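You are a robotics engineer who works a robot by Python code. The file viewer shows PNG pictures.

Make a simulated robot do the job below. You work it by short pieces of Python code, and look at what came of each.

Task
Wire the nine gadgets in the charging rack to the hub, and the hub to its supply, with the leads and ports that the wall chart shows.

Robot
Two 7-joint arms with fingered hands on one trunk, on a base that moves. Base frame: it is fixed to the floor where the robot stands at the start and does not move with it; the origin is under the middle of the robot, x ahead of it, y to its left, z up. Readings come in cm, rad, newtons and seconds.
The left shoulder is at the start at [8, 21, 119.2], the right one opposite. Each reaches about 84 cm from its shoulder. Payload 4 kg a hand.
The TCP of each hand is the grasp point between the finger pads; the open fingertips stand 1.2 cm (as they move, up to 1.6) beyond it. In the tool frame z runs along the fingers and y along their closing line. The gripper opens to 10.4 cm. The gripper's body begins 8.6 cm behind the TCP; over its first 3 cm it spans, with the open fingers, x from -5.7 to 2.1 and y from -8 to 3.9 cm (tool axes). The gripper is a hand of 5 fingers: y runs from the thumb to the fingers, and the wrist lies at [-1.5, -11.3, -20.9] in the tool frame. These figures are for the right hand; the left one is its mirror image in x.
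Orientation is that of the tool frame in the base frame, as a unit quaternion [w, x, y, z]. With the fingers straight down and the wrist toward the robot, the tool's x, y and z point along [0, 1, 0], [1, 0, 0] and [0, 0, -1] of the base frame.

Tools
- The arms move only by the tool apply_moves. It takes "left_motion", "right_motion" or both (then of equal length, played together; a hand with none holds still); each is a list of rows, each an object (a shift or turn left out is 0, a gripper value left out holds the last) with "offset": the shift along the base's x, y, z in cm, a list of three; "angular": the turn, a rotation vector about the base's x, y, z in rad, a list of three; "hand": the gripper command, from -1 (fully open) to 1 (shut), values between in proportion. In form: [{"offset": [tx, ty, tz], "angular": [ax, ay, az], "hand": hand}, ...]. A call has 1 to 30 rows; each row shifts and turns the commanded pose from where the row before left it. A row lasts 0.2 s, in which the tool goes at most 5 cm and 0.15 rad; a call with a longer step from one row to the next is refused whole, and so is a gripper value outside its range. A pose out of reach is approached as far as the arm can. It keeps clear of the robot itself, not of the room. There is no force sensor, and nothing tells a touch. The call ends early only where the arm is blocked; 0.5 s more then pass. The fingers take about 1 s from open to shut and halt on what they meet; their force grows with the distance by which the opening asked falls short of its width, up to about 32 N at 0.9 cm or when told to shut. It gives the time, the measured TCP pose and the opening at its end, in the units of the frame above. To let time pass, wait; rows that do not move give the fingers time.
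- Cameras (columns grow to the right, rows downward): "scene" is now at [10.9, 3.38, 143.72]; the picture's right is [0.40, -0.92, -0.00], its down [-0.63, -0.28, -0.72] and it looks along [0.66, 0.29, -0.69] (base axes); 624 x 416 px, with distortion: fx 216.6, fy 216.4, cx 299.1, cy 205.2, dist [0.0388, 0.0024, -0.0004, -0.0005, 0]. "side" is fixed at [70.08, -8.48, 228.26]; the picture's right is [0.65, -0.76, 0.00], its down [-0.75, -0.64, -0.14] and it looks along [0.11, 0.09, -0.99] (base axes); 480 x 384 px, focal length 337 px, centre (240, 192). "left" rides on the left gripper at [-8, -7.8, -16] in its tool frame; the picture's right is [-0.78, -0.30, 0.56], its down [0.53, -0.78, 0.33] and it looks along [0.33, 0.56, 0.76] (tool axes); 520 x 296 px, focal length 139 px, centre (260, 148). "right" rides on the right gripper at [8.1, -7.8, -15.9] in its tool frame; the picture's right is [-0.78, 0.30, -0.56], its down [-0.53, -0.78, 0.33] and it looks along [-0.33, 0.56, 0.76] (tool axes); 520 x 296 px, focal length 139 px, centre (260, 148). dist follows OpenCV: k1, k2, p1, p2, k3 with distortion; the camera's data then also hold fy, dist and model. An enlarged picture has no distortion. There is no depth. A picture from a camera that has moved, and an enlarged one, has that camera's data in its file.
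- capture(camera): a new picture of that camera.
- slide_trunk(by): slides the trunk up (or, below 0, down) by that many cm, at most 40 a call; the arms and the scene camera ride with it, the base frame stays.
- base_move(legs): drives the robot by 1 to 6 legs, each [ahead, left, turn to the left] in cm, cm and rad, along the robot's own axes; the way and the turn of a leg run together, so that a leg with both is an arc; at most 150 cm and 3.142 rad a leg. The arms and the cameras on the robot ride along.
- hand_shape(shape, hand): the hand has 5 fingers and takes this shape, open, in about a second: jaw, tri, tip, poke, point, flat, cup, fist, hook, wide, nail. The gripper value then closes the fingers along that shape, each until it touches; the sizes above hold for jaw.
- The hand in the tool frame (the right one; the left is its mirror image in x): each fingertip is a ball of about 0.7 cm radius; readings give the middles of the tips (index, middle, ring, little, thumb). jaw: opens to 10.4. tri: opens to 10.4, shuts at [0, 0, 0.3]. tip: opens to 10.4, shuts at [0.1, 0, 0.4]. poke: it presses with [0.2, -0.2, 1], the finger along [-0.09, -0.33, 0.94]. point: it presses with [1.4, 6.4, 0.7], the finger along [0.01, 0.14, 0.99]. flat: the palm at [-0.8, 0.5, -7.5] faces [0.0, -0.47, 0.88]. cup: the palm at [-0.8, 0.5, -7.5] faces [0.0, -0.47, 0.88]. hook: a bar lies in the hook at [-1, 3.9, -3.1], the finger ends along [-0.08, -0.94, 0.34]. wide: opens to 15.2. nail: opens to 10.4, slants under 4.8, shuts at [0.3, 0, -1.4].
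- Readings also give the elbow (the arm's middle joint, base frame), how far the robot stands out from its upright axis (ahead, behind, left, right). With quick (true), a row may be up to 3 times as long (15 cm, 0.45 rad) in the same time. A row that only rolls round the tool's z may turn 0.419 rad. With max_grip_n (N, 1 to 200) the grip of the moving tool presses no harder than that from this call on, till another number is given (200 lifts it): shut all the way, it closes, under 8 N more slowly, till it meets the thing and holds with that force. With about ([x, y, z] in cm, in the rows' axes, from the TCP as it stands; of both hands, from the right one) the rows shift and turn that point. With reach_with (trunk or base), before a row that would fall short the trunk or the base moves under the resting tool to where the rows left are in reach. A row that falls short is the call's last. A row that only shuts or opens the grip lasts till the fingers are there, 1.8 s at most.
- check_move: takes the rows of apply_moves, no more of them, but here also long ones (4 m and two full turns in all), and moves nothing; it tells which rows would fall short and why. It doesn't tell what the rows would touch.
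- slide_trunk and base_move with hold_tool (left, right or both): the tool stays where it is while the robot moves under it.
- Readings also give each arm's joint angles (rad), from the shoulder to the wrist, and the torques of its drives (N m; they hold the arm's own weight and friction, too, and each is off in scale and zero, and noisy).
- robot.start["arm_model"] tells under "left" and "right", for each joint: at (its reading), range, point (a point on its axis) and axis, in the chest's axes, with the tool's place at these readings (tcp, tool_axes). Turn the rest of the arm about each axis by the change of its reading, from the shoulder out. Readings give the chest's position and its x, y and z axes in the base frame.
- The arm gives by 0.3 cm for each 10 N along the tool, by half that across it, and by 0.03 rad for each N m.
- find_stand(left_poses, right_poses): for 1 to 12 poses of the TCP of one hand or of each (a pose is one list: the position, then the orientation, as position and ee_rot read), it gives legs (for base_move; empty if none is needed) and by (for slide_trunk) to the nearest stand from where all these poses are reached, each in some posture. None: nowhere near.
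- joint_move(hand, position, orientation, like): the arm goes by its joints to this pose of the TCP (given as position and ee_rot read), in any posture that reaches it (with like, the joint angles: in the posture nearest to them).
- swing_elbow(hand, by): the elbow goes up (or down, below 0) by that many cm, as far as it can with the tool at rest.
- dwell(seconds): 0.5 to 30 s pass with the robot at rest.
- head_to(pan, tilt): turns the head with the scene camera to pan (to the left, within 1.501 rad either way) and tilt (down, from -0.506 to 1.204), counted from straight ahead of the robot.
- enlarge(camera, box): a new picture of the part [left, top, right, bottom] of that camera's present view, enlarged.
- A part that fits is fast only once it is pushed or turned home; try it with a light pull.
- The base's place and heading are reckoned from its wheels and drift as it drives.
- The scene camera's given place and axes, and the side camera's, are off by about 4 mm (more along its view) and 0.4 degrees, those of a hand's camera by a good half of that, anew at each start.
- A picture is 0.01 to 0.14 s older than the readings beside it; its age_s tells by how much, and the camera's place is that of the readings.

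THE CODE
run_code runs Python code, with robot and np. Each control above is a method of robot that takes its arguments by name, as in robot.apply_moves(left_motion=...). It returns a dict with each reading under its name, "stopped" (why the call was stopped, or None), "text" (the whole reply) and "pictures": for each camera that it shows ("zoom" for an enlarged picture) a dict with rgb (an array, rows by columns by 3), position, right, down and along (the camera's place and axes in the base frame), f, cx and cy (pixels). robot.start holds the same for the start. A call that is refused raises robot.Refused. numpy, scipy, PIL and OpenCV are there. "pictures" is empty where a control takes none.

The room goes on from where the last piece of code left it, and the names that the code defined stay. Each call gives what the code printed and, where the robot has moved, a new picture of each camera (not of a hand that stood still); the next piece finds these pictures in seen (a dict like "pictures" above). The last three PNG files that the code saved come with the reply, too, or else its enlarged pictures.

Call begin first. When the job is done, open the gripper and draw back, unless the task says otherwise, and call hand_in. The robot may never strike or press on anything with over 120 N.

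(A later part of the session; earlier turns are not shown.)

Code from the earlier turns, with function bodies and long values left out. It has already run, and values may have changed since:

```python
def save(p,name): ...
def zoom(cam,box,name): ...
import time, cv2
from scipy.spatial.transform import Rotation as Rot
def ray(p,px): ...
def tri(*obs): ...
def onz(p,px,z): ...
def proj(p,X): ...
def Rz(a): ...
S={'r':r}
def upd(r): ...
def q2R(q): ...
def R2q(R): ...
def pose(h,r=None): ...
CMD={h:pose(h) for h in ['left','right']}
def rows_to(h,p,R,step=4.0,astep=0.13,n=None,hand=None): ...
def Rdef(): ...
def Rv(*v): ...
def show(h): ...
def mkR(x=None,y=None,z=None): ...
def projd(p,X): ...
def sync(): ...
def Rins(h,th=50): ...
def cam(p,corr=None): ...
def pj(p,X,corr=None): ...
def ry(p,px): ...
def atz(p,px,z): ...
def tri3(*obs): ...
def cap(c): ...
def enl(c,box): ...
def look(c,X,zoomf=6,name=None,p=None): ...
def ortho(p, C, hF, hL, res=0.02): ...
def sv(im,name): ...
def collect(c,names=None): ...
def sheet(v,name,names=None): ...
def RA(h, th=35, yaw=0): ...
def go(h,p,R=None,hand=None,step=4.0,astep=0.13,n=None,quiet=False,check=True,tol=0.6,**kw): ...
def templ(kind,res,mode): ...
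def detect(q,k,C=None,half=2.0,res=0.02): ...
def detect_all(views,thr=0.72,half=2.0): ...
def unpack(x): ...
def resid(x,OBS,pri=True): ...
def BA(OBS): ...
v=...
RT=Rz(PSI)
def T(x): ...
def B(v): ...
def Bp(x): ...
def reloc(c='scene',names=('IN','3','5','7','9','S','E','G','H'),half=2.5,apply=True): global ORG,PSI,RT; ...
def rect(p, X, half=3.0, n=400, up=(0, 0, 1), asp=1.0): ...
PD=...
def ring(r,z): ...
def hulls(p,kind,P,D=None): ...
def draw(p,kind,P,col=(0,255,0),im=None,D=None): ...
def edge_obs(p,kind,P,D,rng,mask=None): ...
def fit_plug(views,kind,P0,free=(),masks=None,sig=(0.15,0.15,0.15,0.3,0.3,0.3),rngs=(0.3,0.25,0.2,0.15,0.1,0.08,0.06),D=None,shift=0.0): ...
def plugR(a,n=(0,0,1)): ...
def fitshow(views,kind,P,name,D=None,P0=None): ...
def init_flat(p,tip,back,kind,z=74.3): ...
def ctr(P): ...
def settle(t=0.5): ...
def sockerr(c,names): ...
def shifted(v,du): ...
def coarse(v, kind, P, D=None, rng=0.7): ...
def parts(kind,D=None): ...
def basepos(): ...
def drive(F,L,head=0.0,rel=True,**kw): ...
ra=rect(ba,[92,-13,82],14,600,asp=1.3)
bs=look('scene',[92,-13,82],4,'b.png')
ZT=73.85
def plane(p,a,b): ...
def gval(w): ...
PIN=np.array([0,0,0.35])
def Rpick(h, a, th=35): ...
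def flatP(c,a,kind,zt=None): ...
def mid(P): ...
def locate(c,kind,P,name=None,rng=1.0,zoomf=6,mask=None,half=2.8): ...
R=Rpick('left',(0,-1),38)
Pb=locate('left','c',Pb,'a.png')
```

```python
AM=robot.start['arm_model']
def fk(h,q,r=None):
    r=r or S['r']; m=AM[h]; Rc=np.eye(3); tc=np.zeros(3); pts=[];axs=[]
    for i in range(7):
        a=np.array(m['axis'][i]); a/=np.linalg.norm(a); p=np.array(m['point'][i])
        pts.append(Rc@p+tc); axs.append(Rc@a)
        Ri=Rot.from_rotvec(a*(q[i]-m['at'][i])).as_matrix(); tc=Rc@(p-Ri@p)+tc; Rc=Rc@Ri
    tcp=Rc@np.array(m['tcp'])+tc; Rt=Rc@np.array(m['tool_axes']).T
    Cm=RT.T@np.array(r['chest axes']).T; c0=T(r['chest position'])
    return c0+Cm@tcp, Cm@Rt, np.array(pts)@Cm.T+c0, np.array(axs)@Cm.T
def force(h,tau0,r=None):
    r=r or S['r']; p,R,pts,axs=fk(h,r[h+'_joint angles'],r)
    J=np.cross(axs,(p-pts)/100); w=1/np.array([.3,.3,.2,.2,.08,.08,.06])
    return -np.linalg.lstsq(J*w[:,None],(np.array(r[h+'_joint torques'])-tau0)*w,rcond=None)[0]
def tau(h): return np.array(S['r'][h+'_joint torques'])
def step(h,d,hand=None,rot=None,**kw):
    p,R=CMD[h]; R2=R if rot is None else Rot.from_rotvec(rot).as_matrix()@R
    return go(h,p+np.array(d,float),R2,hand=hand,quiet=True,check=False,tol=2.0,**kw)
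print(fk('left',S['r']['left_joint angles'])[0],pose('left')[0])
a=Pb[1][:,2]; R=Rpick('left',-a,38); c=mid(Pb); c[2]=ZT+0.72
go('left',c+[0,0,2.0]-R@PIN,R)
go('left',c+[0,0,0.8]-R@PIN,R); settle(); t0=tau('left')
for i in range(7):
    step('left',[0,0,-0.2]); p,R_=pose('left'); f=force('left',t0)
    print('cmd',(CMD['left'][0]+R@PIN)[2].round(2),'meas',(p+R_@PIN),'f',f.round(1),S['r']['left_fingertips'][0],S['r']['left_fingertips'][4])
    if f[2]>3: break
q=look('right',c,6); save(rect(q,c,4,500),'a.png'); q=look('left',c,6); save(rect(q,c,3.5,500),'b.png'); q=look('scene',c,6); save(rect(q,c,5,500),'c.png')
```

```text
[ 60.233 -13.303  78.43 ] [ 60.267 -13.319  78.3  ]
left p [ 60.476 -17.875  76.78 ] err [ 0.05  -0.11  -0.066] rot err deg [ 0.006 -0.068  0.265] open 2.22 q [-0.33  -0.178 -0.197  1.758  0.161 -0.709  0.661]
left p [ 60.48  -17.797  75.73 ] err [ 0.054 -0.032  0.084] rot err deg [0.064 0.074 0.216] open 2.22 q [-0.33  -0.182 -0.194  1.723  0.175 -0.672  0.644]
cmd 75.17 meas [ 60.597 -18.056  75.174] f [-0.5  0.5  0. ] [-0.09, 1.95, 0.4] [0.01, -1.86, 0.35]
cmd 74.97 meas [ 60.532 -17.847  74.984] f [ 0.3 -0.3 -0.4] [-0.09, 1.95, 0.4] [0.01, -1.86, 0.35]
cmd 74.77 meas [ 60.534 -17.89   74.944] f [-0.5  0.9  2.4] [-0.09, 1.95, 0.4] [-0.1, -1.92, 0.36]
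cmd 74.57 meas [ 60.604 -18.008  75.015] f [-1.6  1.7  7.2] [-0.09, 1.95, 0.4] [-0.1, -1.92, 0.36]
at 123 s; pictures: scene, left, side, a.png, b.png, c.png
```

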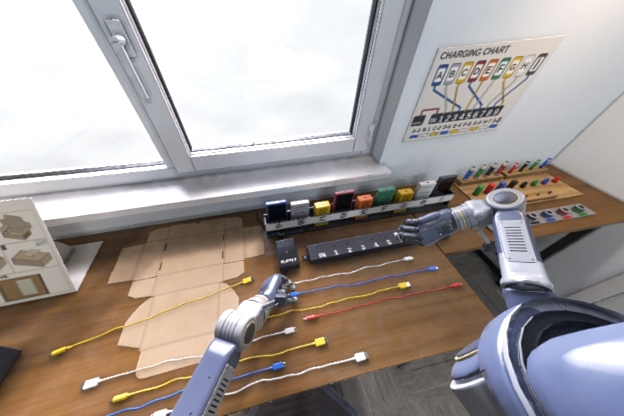

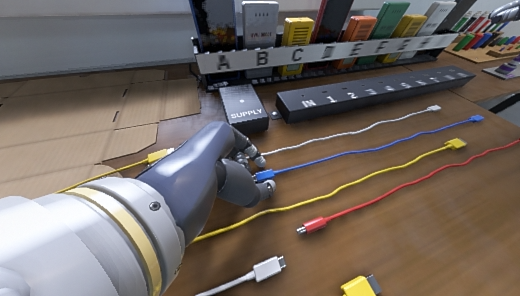

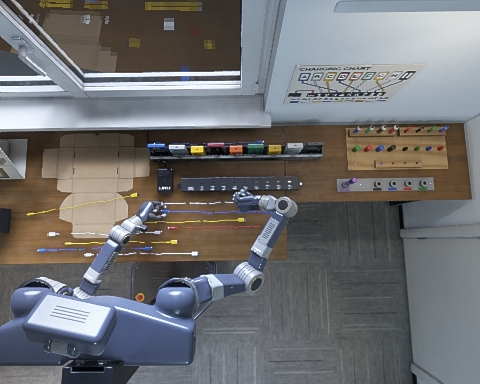

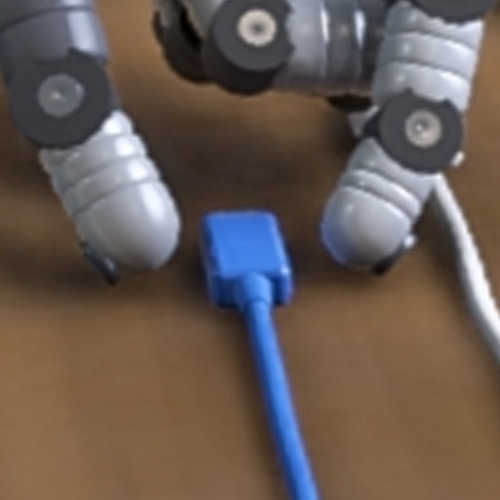

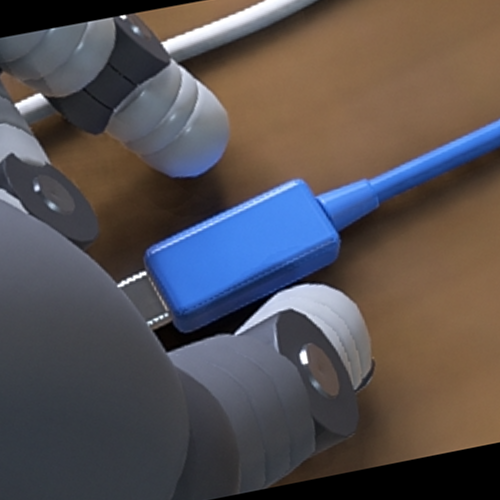

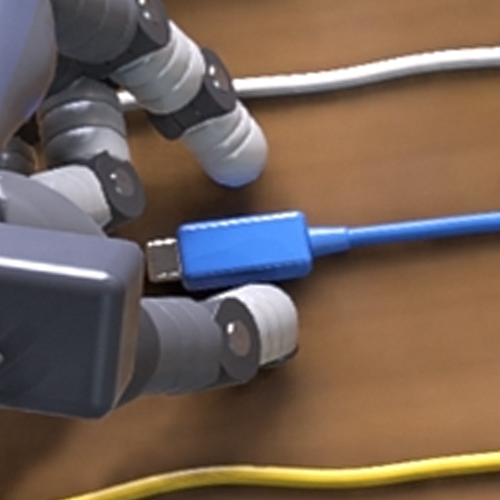

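```python
print(tau('left')-t0)
step('left',[0,0,0.3]); settle(); show('left')
go('right',[66,-42,84],RA('right',30,40)); settle()
print(cam(cap('right'))[0])
q=look('right',c+[0,2,1],5); vr=rect(q,c+[0,2,1],4.5,600,asp=1.4); 
p,R_=pose('left')
im=draw(vr,'c',Pb)
for t_ in S['r']['left_fingertips']:
    X=p+R_@np.array(t_); u=pj(vr,X); cv2.circle(im,(int(u[0]),int(u[1])),int(0.7*vr['f']/np.linalg.norm(X-cam(vr)[0])),(255,0,0),1)
sv(im,'a.png')
```

```text
[ 0.12 -1.84  0.13 -3.1  -0.27 -0.81 -0.2 ]
left p [ 60.606 -17.777  75.31 ] err [ 0.18  -0.013  0.164] rot err deg [-0.016  0.081  0.374] open 2.31 q [-0.328 -0.18  -0.19   1.705  0.185 -0.656  0.634]
right p [ 65.723 -41.891  84.04 ] err [-0.277  0.109  0.04 ] rot err deg [-0.139 -0.027  0.263] open 1.72 q [ 1.3    0.637 -0.99   1.171  1.658 -1.827 -2.939]
[ 56.882 -59.614  85.275]
at 125 s; pictures: scene, right, side, a.png
```

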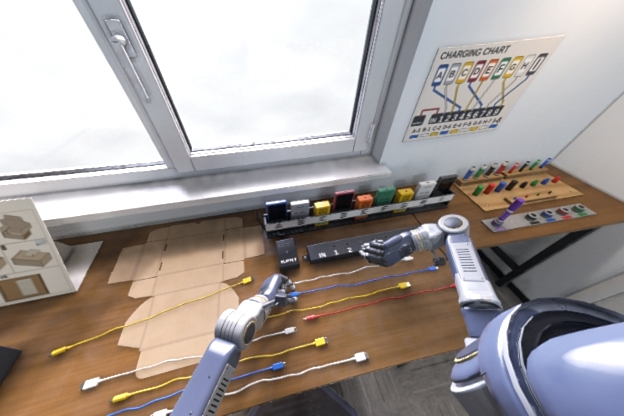

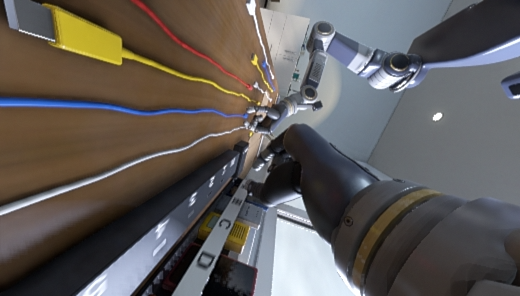

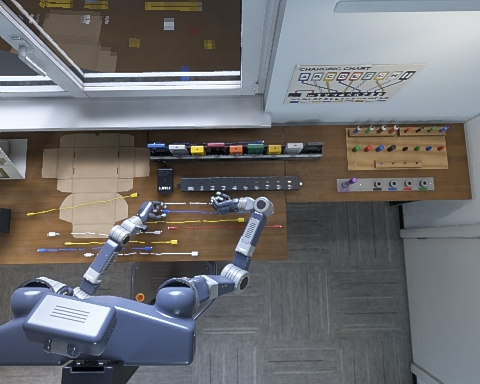

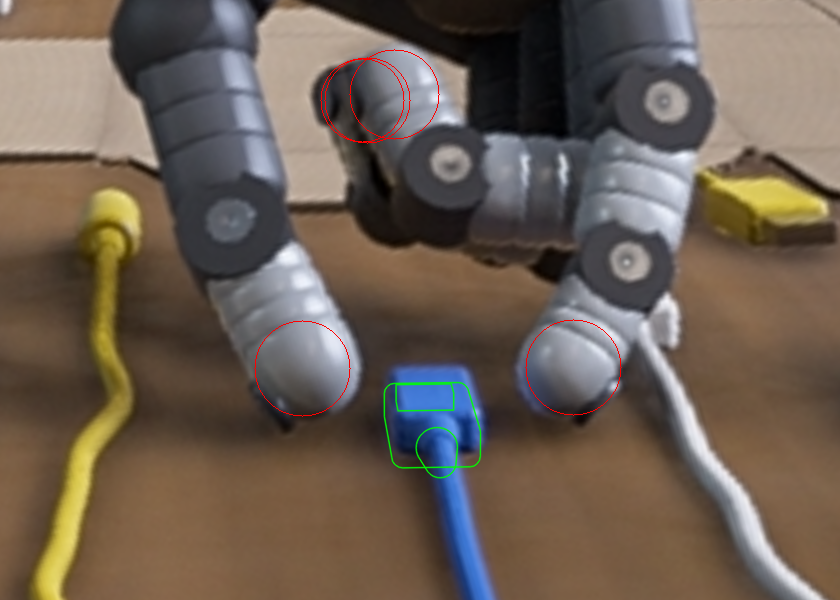

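```python
ZT=74.05
def pinch_pos(h):
    p,R=pose(h); f=np.array(S['r'][h+'_fingertips']); return p+R@((f[0]+f[4])/2)
step('left',[-0.12,0,-0.15]); 
r=step('left',[0,0,0],hand=1.0,max_grip_n=6); settle(); print(S['r']['left_opening'],S['r']['left_fingertips'],pinch_pos('left'),force('left',t0))
q=look('right',c+[0,2,1],6); v1=rect(q,c+[0,0,0.5],2.5,400)
step('left',[0,0,2.0],n=3); settle(); print(S['r']['left_opening'],S['r']['left_fingertips'])
q=look('right',c+[0,2,1],6); v2=rect(q,c+[0,0,2.5],2.5,400)
q=look('left',c+[0,0,2],6); v3=rect(q,c+[0,0,2],2.5,400)
sv(np.hstack([v1['rgb'],v2['rgb'],v3['rgb']]),'a.png')
```

```text
0.58 [[-0.09, 0.89, 0.38], [0.88, -0.34, -4.89], [2.53, -0.67, -5.73], [3.57, -0.76, -6.29], [-0.11, -1.29, 0.29]] [ 60.29  -17.929  74.998] [ 0.114 -0.312  4.12 ]
0.0 [[-0.16, 0.34, 0.37], [0.88, -0.39, -5.11], [2.54, -0.7, -5.89], [3.66, -0.78, -6.54], [-0.05, -0.77, 0.32]]
at 129 s; pictures: scene, left, side, a.png
```

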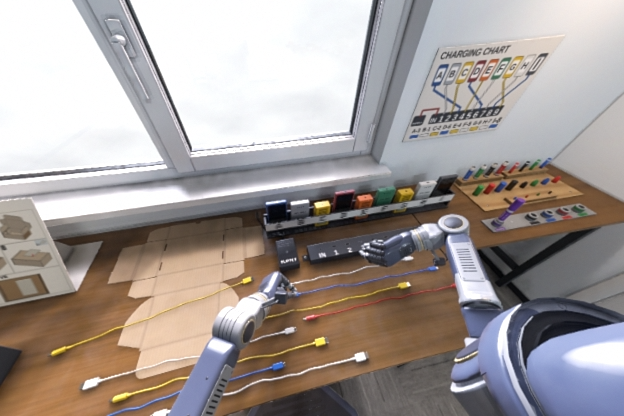

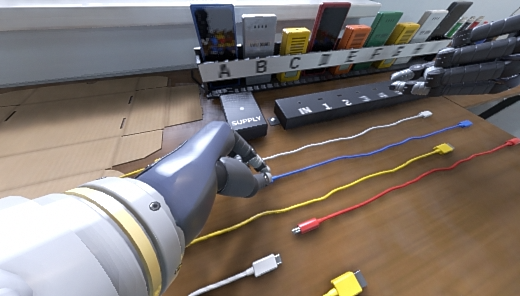

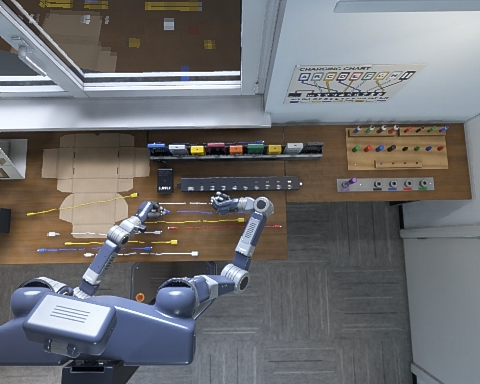

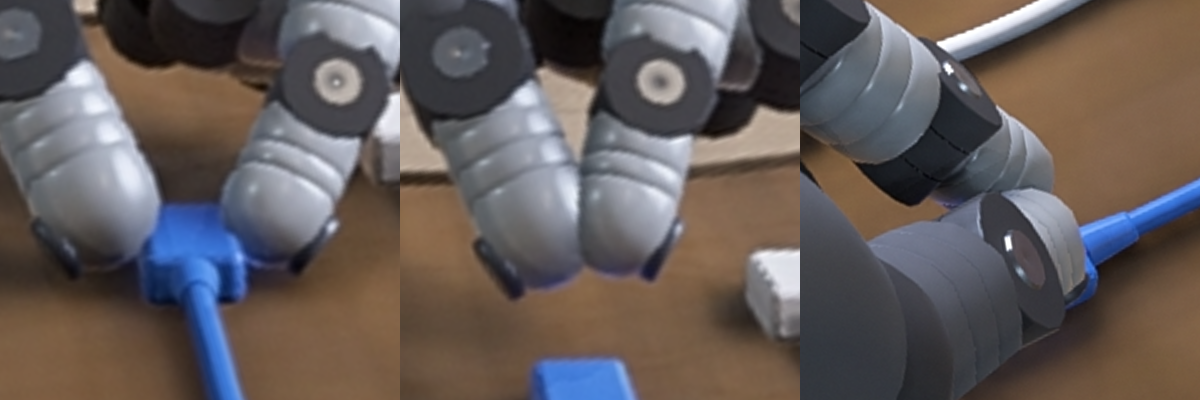

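```python
step('left',[0,0,2.0],hand=gval(2.3))
upd(robot.hand_shape(shape='nail',hand='left'))
def PN(h): return np.array([0.22 if h=='right' else -0.22,0,-1.45])
R=Rpick('left',-a,22)
go('left',c+[0,4.5,3.5]-R@PN('left'),R,hand=gval(2.3)); settle(); print(S['r']['left_fingertips'],S['r']['left_opening'])
Pb=locate('left','c',flatP(mid(Pb),a,'c'),'b.png')
a=Pb[1][:,2]; R=Rpick('left',-a,22); c=mid(Pb); c[2]=ZT+0.8
go('left',c+[0,0,2.0]-R@PN('left'),R)
def touch_down(h,fmax=2.5,dz=0.15,nmax=12,verbose=True):
    settle(); t0=tau(h); z0=pose(h)[0][2]-CMD[h][0][2]
    for i in range(nmax):
        step(h,[0,0,-dz]); f=force(h,t0); lag=pose(h)[0][2]-CMD[h][0][2]-z0
        if verbose: print('  pinch',pinch_pos(h),'lag',round(lag,2),'f',f.round(1))
        if f[2]>fmax: break
    return t0
go('left',c+[0,0,0.7]-R@PN('left'),R)
t0=touch_down('left')
q=look('right',c+[0,2,1],6); v1=rect(q,c+[0,0,0.5],3.5,500,asp=1.3); q=look('scene',c,6); v2=rect(q,c,4,500)
sv(np.hstack([v1['rgb'],v2['rgb']]),'a.png')
```

```text
left p [ 60.328 -13.946  76.82 ] err [-0.084 -0.127  0.177] rot err deg [-0.21  -0.201 -0.149] open 3.71 q [-0.335 -0.152 -0.232  1.841 -0.108 -0.955  0.7  ]
[[-0.2, 1.89, -1.42], [0.91, -0.42, -4.84], [2.58, -0.7, -5.46], [3.56, -0.86, -6.21], [-0.2, -2.18, -1.39]] 2.7
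plug mid [ 60.276 -17.927  74.375] dir deg 89.2 [(143, 0.004, 0.97)]
left p [ 60.354 -18.361  75.34 ] err [ 0.083 -0.094 -0.083] rot err deg [-0.047 -0.184 -0.275] open 2.23 q [-0.393 -0.061 -0.335  1.726 -0.237 -0.955  0.913]
left p [ 60.26  -18.315  74.14 ] err [-0.011 -0.049  0.017] rot err deg [-0.047 -0.184 -0.275] open 2.23 q [-0.389 -0.07  -0.333  1.689 -0.243 -0.911  0.92 ]
  pinch [ 60.251 -17.915  75.28 ] lag -0.14 f [-0.3  0.2  0.7]
  pinch [ 60.285 -18.029  75.291] lag 0.02 f [ 1.7 -0.9 -1. ]
  pinch [ 60.361 -18.005  75.121] lag 0.0 f [-0.5  0.7  1. ]
  pinch [ 60.317 -17.964  74.901] lag -0.07 f [0.  0.5 0.3]
  pinch [ 60.459 -17.984  74.86 ] lag 0.04 f [0.5 0.7 1.6]
  pinch [ 60.311 -17.923  74.792] lag 0.1 f [0.1 0.4 4.3]
at 138 s; pictures: scene, left, side, b.png, a.png
```

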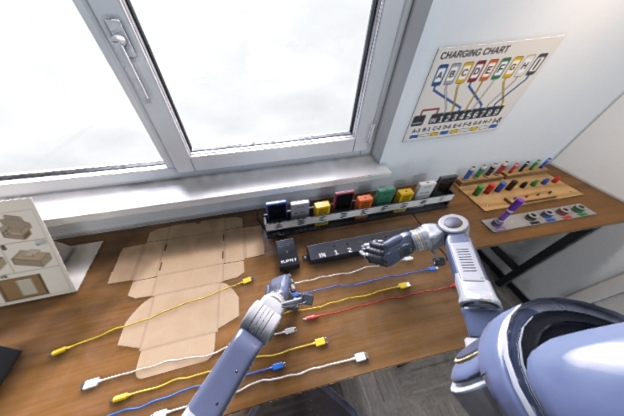

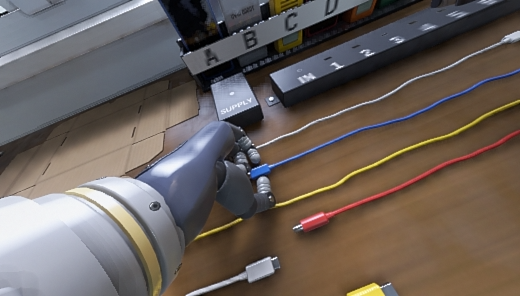

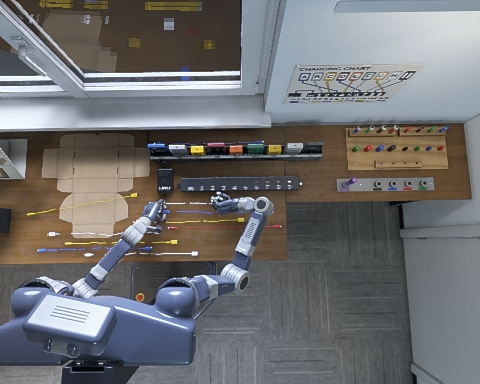

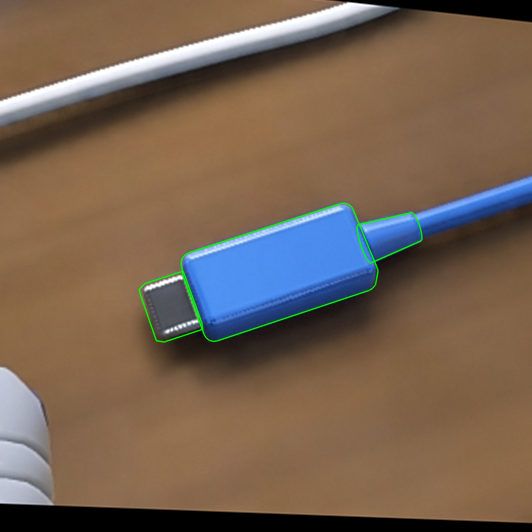

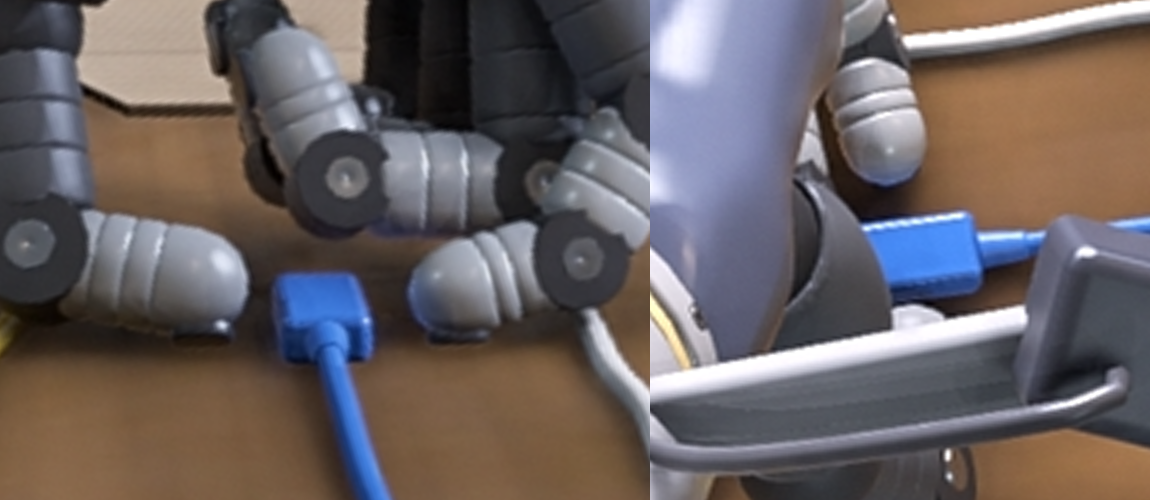

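```python
r=step('left',[0,0,0],hand=1.0,max_grip_n=5); settle(); print(S['r']['left_opening'],S['r']['left_fingertips'],pinch_pos('left'),force('left',t0))
q=look('right',c+[0,2,1],6); v1=rect(q,c+[0,0,0.5],2.5,400)
step('left',[0,0,2.4],n=3); settle(); print(S['r']['left_opening'],S['r']['left_fingertips'])
q=look('right',c+[0,2,1],6); v2=rect(q,c+[0,0,2.5],2.5,400)
q=look('left',c+[0,0,2],6); v3=rect(q,c+[0,0,2],2.5,400)
sv(np.hstack([v1['rgb'],v2['rgb'],v3['rgb']]),'a.png')
```

```text
0.82 [[-0.38, 1.0, -1.35], [0.79, -0.4, -5.05], [2.52, -0.65, -5.83], [3.59, -0.86, -6.56], [-0.28, -1.31, -1.6]] [ 60.205 -17.937  74.86 ] [ 1.974 -0.336  2.977]
0.79 [[-0.32, 0.98, -1.43], [0.84, -0.39, -5.44], [2.54, -0.65, -6.09], [3.76, -0.62, -6.71], [-0.23, -1.33, -1.5]]
at 141 s; pictures: scene, left, side, a.png
```

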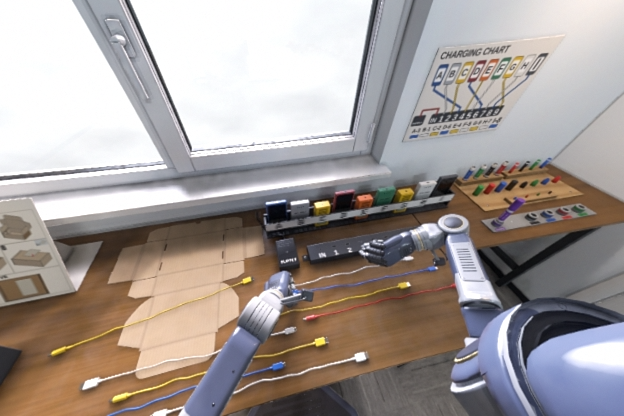

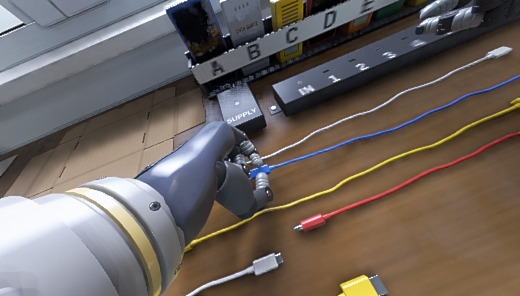

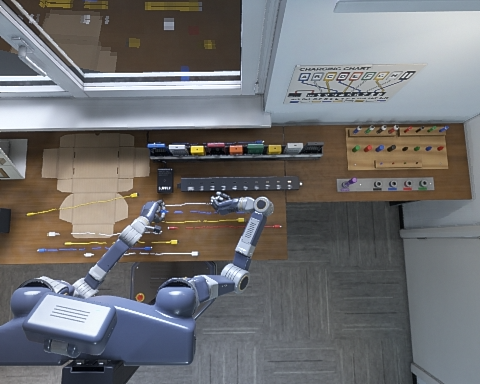

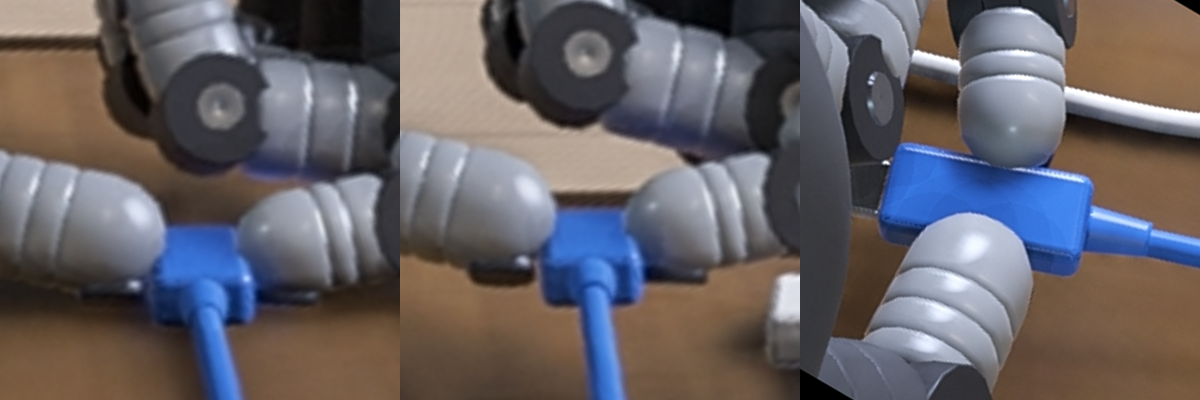

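```python
ims=[]
for F_ in [10,16,24]:
    step('left',[0,0,0],hand=1.0,max_grip_n=F_); settle(); print(F_,S['r']['left_opening'],S['r']['left_fingertips'])
    q=look('right',c+[0,2,1],6); v2=rect(q,c+[0,0,2.5],2.2,300)
    q=look('left',c+[0,0,2],6); v3=rect(q,c+[0,0,2],2.2,300)
    ims.append(np.vstack([v2['rgb'],v3['rgb']]))
sv(np.hstack(ims),'a.png')
```

```text
10 0.71 [[-0.4, 0.93, -1.43], [0.79, -0.4, -5.48], [2.54, -0.6, -6.29], [3.76, -0.76, -6.85], [-0.23, -1.34, -1.53]]
16 0.65 [[-0.44, 0.91, -1.33], [0.79, -0.26, -5.95], [2.48, -0.41, -6.41], [3.66, -0.54, -6.97], [-0.29, -1.23, -1.45]]
24 0.61 [[-0.44, 0.91, -1.33], [0.79, -0.26, -5.95], [2.48, -0.41, -6.41], [3.66, -0.54, -6.97], [-0.11, -1.24, -1.41]]
at 144 s; pictures: scene, side, a.png
```

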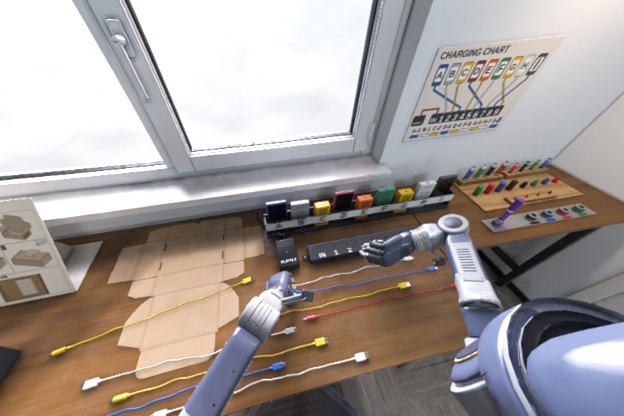

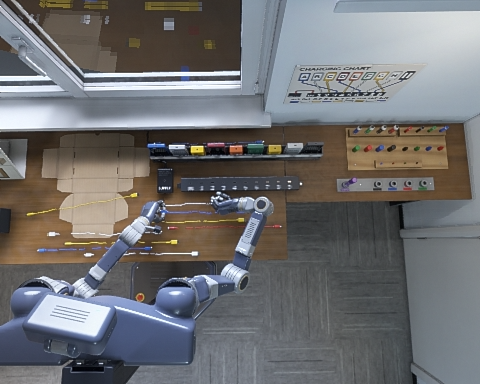

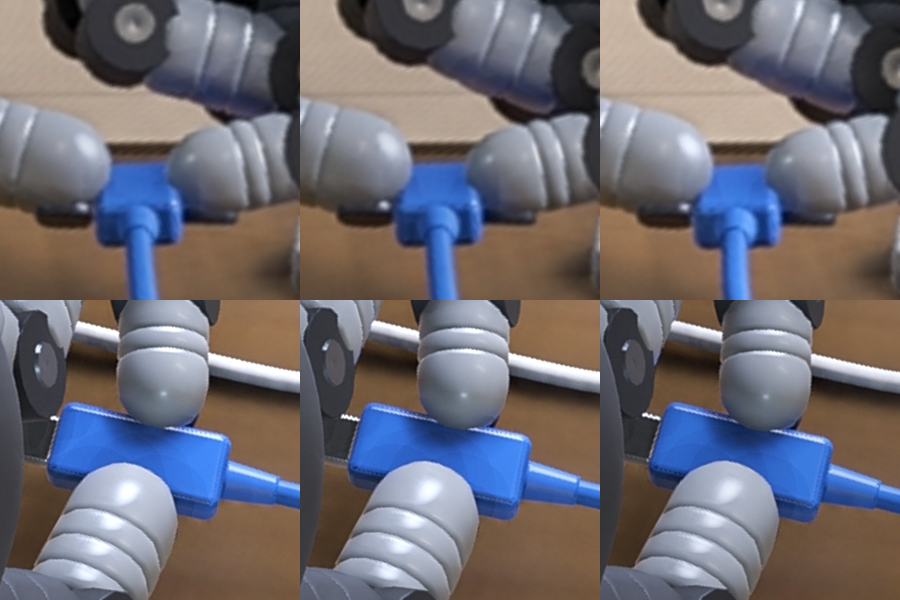

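```python
step('left',[0,0,0],hand=1.0,max_grip_n=14)
go('right',[52,-58,92],RA('right',45,20))
p0=CMD['left'][0].copy()
go('left',p0+[0,-8,12],step=2.5); settle()
X=pinch_pos('left')
q=look('left',X,6); v3=rect(q,X,2.2,300)
q=look('right',X+[0,-10,-6],2); v2=rect(q,X+[0,-10,-6],14,500,asp=1.4); save(v2,'b.png'); save(v3,'a.png')
```

```text
right p [ 51.884 -57.654  92.12 ] err [-0.116  0.346  0.12 ] rot err deg [0.169 0.117 0.342] open 1.72 q [ 1.847  0.874 -1.063  1.384  1.782 -2.018 -2.595]
left p [ 60.36  -26.414  87.56 ] err [ 0.088 -0.148 -0.063] rot err deg [ 0.059 -0.09  -0.033] open 0.61 q [-0.559  0.321 -0.443  1.794 -0.237 -1.445  1.108]
at 149 s; pictures: scene, right, left, side, b.png, a.png
```

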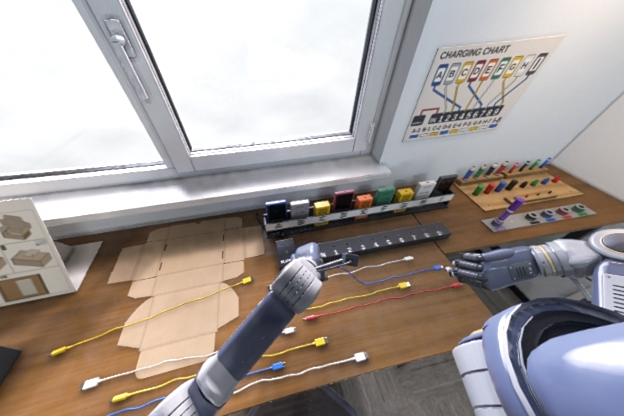

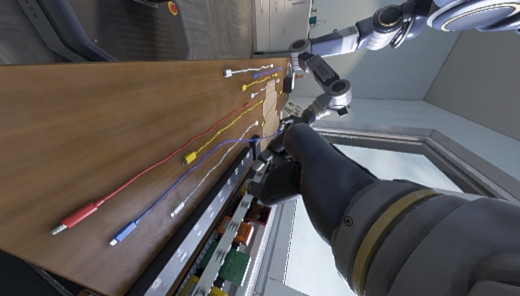

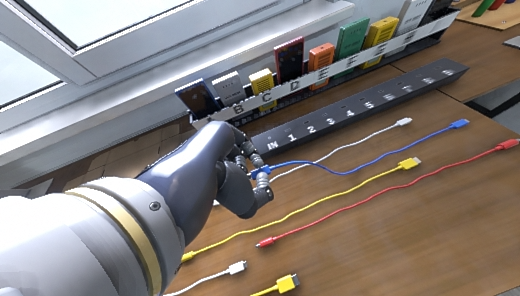

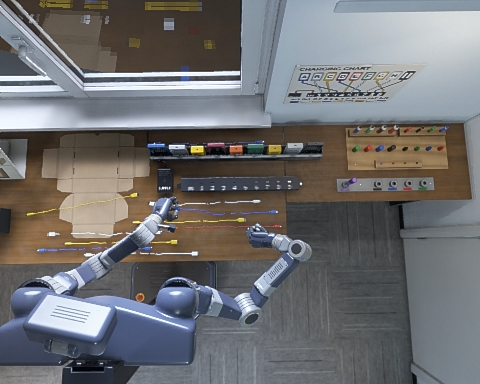

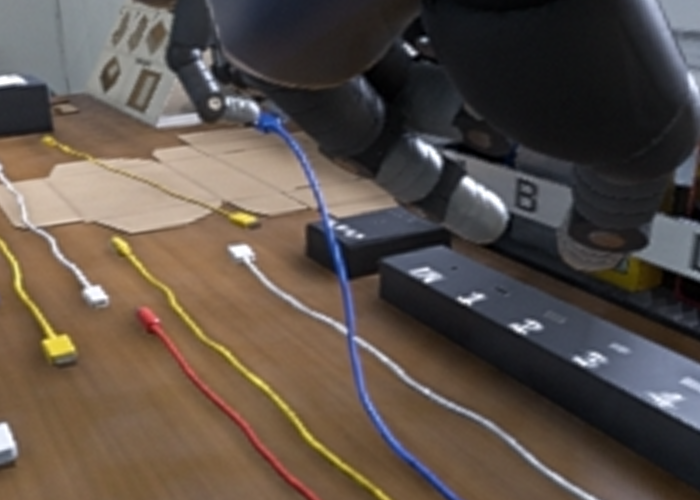

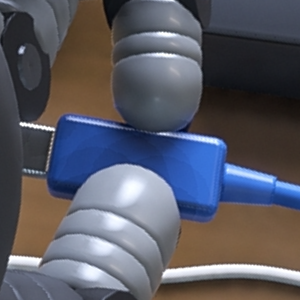

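```python
go('left',p0,step=2.5)
step('left',[0,0,-2.1],n=3); step('left',[0,0,0],hand=gval(2.4)); settle()
step('left',[0,0,4],n=2)
go('left',[66,-5,90],Rv(0,0,-30)@Rdef())
r=upd(robot.hand_shape(shape='poke',hand='left')); print(r['left_fingertips'],r['left_opening'])
def Rpoke(tilt,yaw):
    t=np.radians(tilt); return Rv(0,0,yaw)@mkR(y=[0,-np.cos(t),np.sin(t)],z=[0,-np.sin(t),-np.cos(t)])
R=Rpoke(40,30)
go('left',[74,-6,86],R); settle(); print(S['r']['left_fingertips'])
X=pose('left')[0]
q=look('scene',X+[0,5,3],3.5,'a.png'); q=look('side',X+[0,5,3],6,'b.png'); q=look('right',X+[0,5,3],4); save(rect(q,X+[0,5,3],12,400,asp=1.3),'c.png')
```

```text
left p [ 60.313 -18.391  75.59 ] err [ 0.042 -0.124 -0.033] rot err deg [ 0.068 -0.111 -0.136] open 0.61 q [-0.384 -0.059 -0.34   1.728 -0.234 -0.96   0.911]
left p [66.157 -5.079 90.02 ] err [ 0.157 -0.079  0.02 ] rot err deg [-0.113 -0.017 -0.146] open 2.4 q [-0.124  0.279 -0.133  2.005  0.185 -1.646 -0.171]
[[-0.17, 0.57, 0.56], [0.88, -0.3, -4.35], [2.58, -0.65, -5.18], [3.9, -0.92, -5.61], [-1.02, 0.0, -3.92]] 0.02
left p [74.015 -6.023 86.   ] err [ 0.015 -0.023  0.   ] rot err deg [ 0.221 -0.123  0.294] open 0.02 q [ 0.11   0.222  0.059  1.459  1.276 -1.232 -1.372]
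[[-0.29, 0.02, 0.25], [0.88, -0.28, -4.68], [2.44, -0.7, -5.56], [3.76, -0.83, -6.21], [-0.61, -0.33, -4.21]]
at 160 s; pictures: scene, left, side, a.png, b.png, c.png
```

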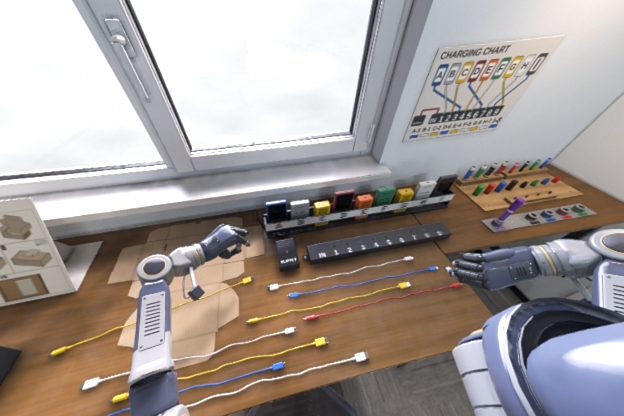

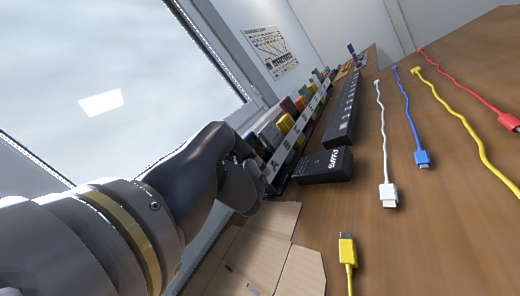

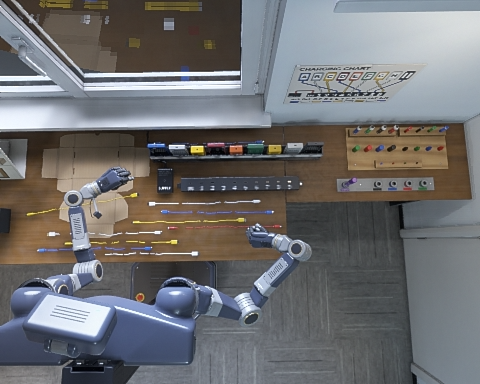

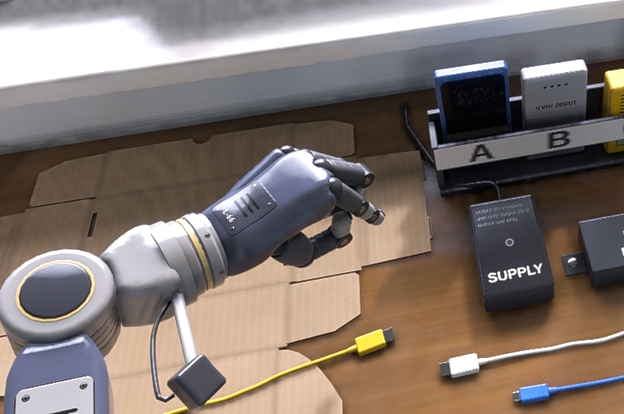

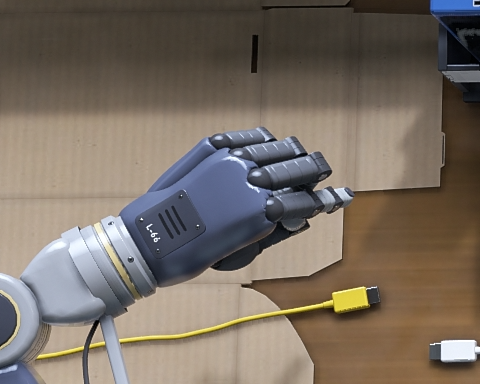

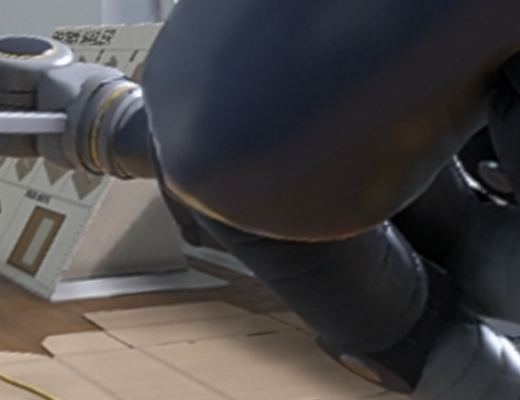

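```python
go('right',[50,-50,98],RA('right',50,10))
r=upd(robot.slide_trunk(by=-6,hold_tool='both')); settle(); show('left'); show('right'); print(r['left_elbow'],r['right_elbow'],r['chest position'])
PK=np.array([-0.29,0.02,0.27]); R=Rpoke(38,35)
go('left',np.array([84,-3,80])-R@PK,R)
go('left',np.array([92,-4,78.0])-R@PK,R,step=2); settle()
Pb3=flatP((92.2,-14.1),(0,1),'c')
q=look('left',mid(Pb3),3); v=rect(q,mid(Pb3),7,500,asp=1.3); sv(draw(v,'c',Pb3),'a.png')
q=look('scene',[92,-8,80],5,'b.png'); q=look('side',[92,-8,80],6,'c.png')
```

```text
NOT MOVED: right hand would fall short: row 1, 2, 3 (row 1: joint 1, 6 at its end (1 is at the shoulder); short by 2.3 cm and 0.035 rad; another posture of the arm reaches the last pose; with reach_with the robot looks for a place from which the rows are in reach)
right fingertips at the last pose, as now bent (base frame): [[70.2, -3.2, 97.7], [70.0, -6.3, 102.2], [70.7, -6.0, 103.9], [71.0, -5.7, 105.1], [72.5, -5.1, 97.8]]
Traceback (most recent call last):
  File "code37", line 2, in <module>
    go('right',[50,-50,98],RA('right',50,10))
    ~~^^^^^^^^^^^^^^^^^^^^^^^^^^^^^^^^^^^^^^^
  File "code14", line 9, in go
    print('NOT MOVED:',t); raise RuntimeError('reach')
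                           ^^^^^^^^^^^^^^^^^^^^^^^^^^^
RuntimeError: reach
at 160 s; pictures: scene, side
```

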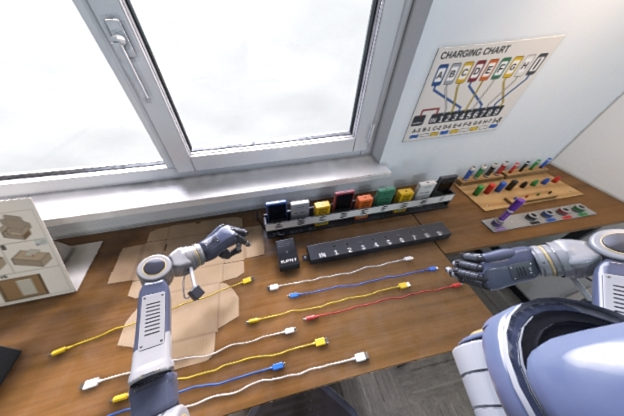

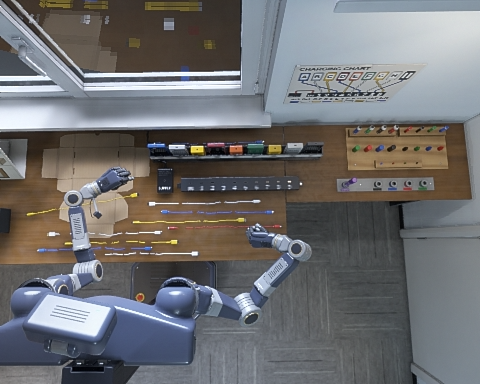

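```python
go('right',[68,-48,99],RA('right',45,-15))
r=upd(robot.slide_trunk(by=-6,hold_tool='both')); settle(); show('left'); show('right'); print(r['left_elbow'],r['right_elbow'],r['chest position'])
PK=np.array([-0.29,0.02,0.27]); R=Rpoke(38,35)
go('left',np.array([84,-3,80])-R@PK,R)
go('left',np.array([92,-4,78.0])-R@PK,R,step=2); settle()
Pb3=flatP((92.2,-14.1),(0,1),'c')
q=look('left',mid(Pb3),3); v=rect(q,mid(Pb3),7,500,asp=1.3); sv(draw(v,'c',Pb3),'a.png')
q=look('scene',[92,-8,80],5,'b.png'); q=look('side',[92,-8,80],6,'c.png')
```

```text
right p [ 68.13  -47.779  99.16 ] err [0.13  0.221 0.16 ] rot err deg [0.101 0.303 0.013] open 1.72 q [ 1.51   0.724 -0.969  1.901  1.349 -1.426 -1.611]
left p [74.022 -6.016 86.   ] err [ 0.022 -0.016  0.   ] rot err deg [0.237 0.024 0.349] open 0.02 q [ 0.093  0.274  0.08   1.602  1.208 -1.3   -1.178]
right p [ 68.151 -47.757  99.13 ] err [0.151 0.243 0.13 ] rot err deg [-0.141  0.265  0.191] open 1.72 q [ 1.435  0.894 -0.859  1.909  1.447 -1.471 -1.463]
[20.91, 30.13, 84.0] [60.61, -21.41, 93.64] [24.79, 4.9, 113.38]
left p [84.105 -2.877 80.17 ] err [-0.028 -0.192 -0.03 ] rot err deg [ 0.089  0.086 -0.107] open 0.02 q [ 0.117  0.522  0.101  1.1    1.216 -1.183 -1.407]
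left p [92.129 -3.878 78.37 ] err [-0.004 -0.193  0.17 ] rot err deg [ 0.089  0.086 -0.107] open 0.02 q [ 0.096  0.846  0.131  0.529  1.281 -1.079 -1.662]
at 167 s; pictures: scene, right, left, side, a.png, b.png, c.png
```

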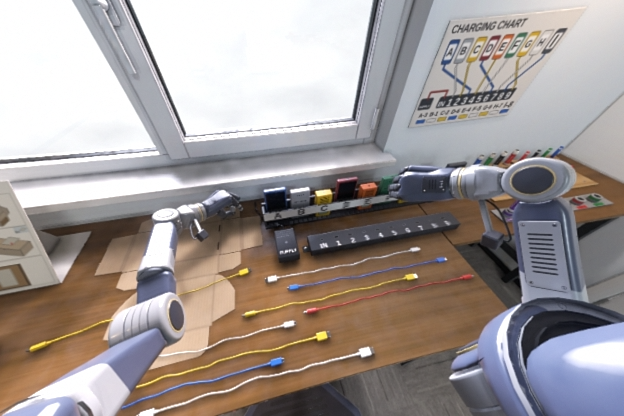

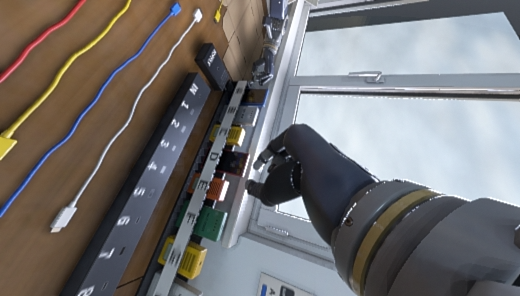

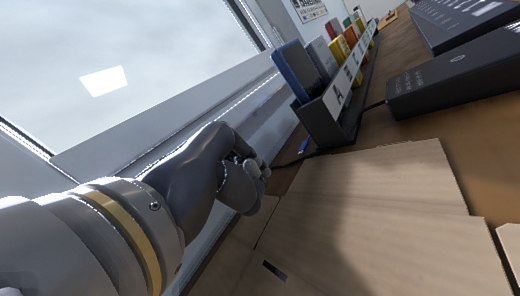

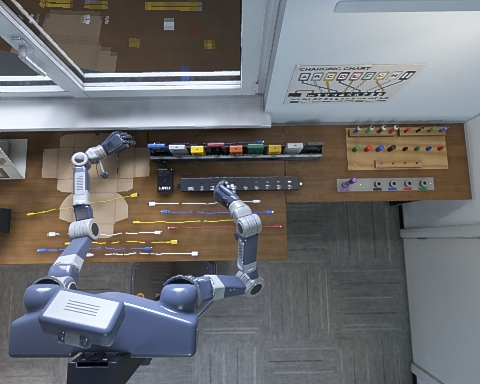

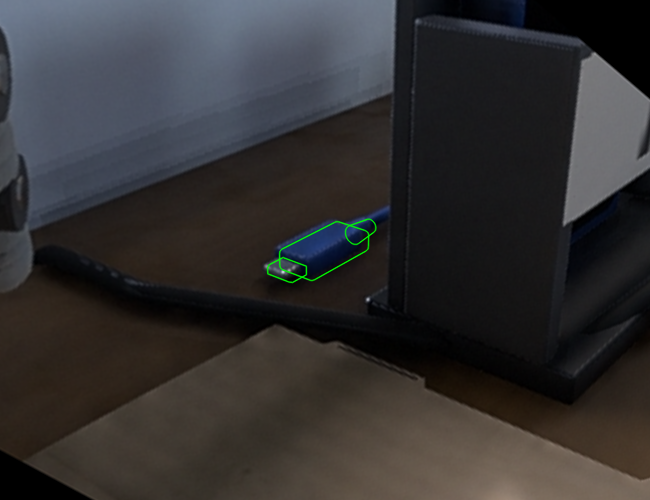

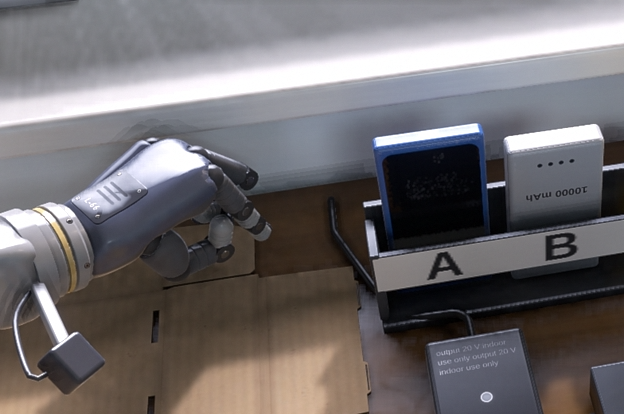

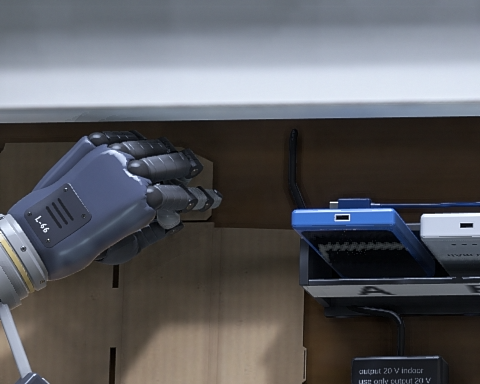

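```python
go('left',np.array([92.2,-9,76.8])-R@PK,R,step=1.5); t0=tau('left')
go('left',np.array([92.3,-14.2,76.5])-R@PK,R,step=1.0); settle(); print(force('left',t0))
q=look('left',mid(Pb3),6); v=rect(q,mid(Pb3)+[0,0,.5],3.5,400,asp=1.3); im=draw(v,'c',Pb3); u=pj(v,pose('left')[0]+pose('left')[1]@PK); cv2.circle(im,(int(u[0]),int(u[1])),3,(255,0,0),1); sv(im,'a.png')
q=look('side',[92,-12,76],6,'c.png')
```

```text
left p [92.311 -8.803 77.15 ] err [-0.023 -0.118  0.15 ] rot err deg [ 0.089  0.086 -0.107] open 0.02 q [-0.003  0.843  0.147  0.496  1.3   -0.979 -1.686]
left p [ 92.417 -13.986  76.8  ] err [-0.016 -0.102  0.1  ] rot err deg [ 0.126  0.083 -0.175] open 0.02 q [-0.106  0.867  0.164  0.44   1.321 -0.878 -1.707]
[ 0.673 -1.043 -0.659]
at 171 s; pictures: scene, left, side, a.png, c.png
```

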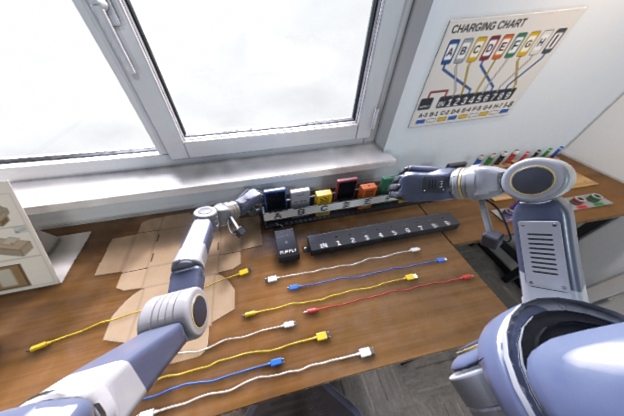

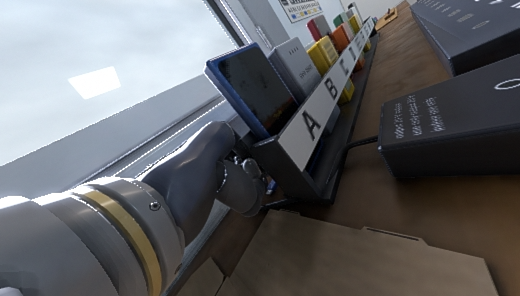

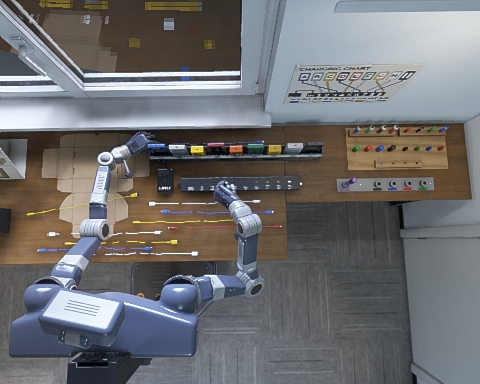

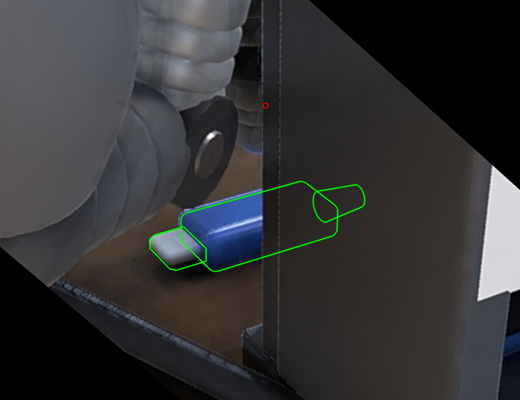

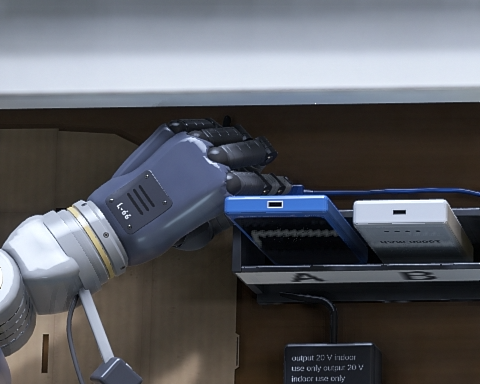

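```python
def tipK(): p,R_=pose('left'); return p+R_@np.array(S['r']['left_fingertips'][0])
step('left',[0,0,-0.7]); settle(); t0=tau('left')
for i in range(10):
    step('left',[0,0,-0.15]); f=force('left',t0); print(tipK(),f.round(1))
    if f[2]>2.5: break
for i in range(3):
    step('left',[0,0.5,0]); print(tipK(),force('left',t0).round(1))
settle()
q=look('left',mid(Pb3),6); v=rect(q,mid(Pb3)+[0,1,.5],3.5,400,asp=1.3); sv(draw(v,'c',Pb3),'a.png')
```

```text
[ 92.318 -14.275  75.675] [ 0.5 -0.5 -0.4]
[ 92.243 -14.342  75.585] [-0.9  0.8  0.5]
[ 92.331 -14.246  75.485] [ 0.3 -0.6 -0.8]
[ 92.31  -14.282  75.396] [ 0.8 -0.7  0.5]
[ 92.547 -14.334  75.337] [ 0.3 -1.1  2.6]
[ 92.483 -13.896  75.216] [ 0.3 -1.3  2.6]
[ 92.579 -13.435  75.312] [-0.4 -0.8  3.7]
[ 92.527 -12.919  75.253] [-0.  -1.1  4. ]
at 178 s; pictures: scene, left, side, a.png
```

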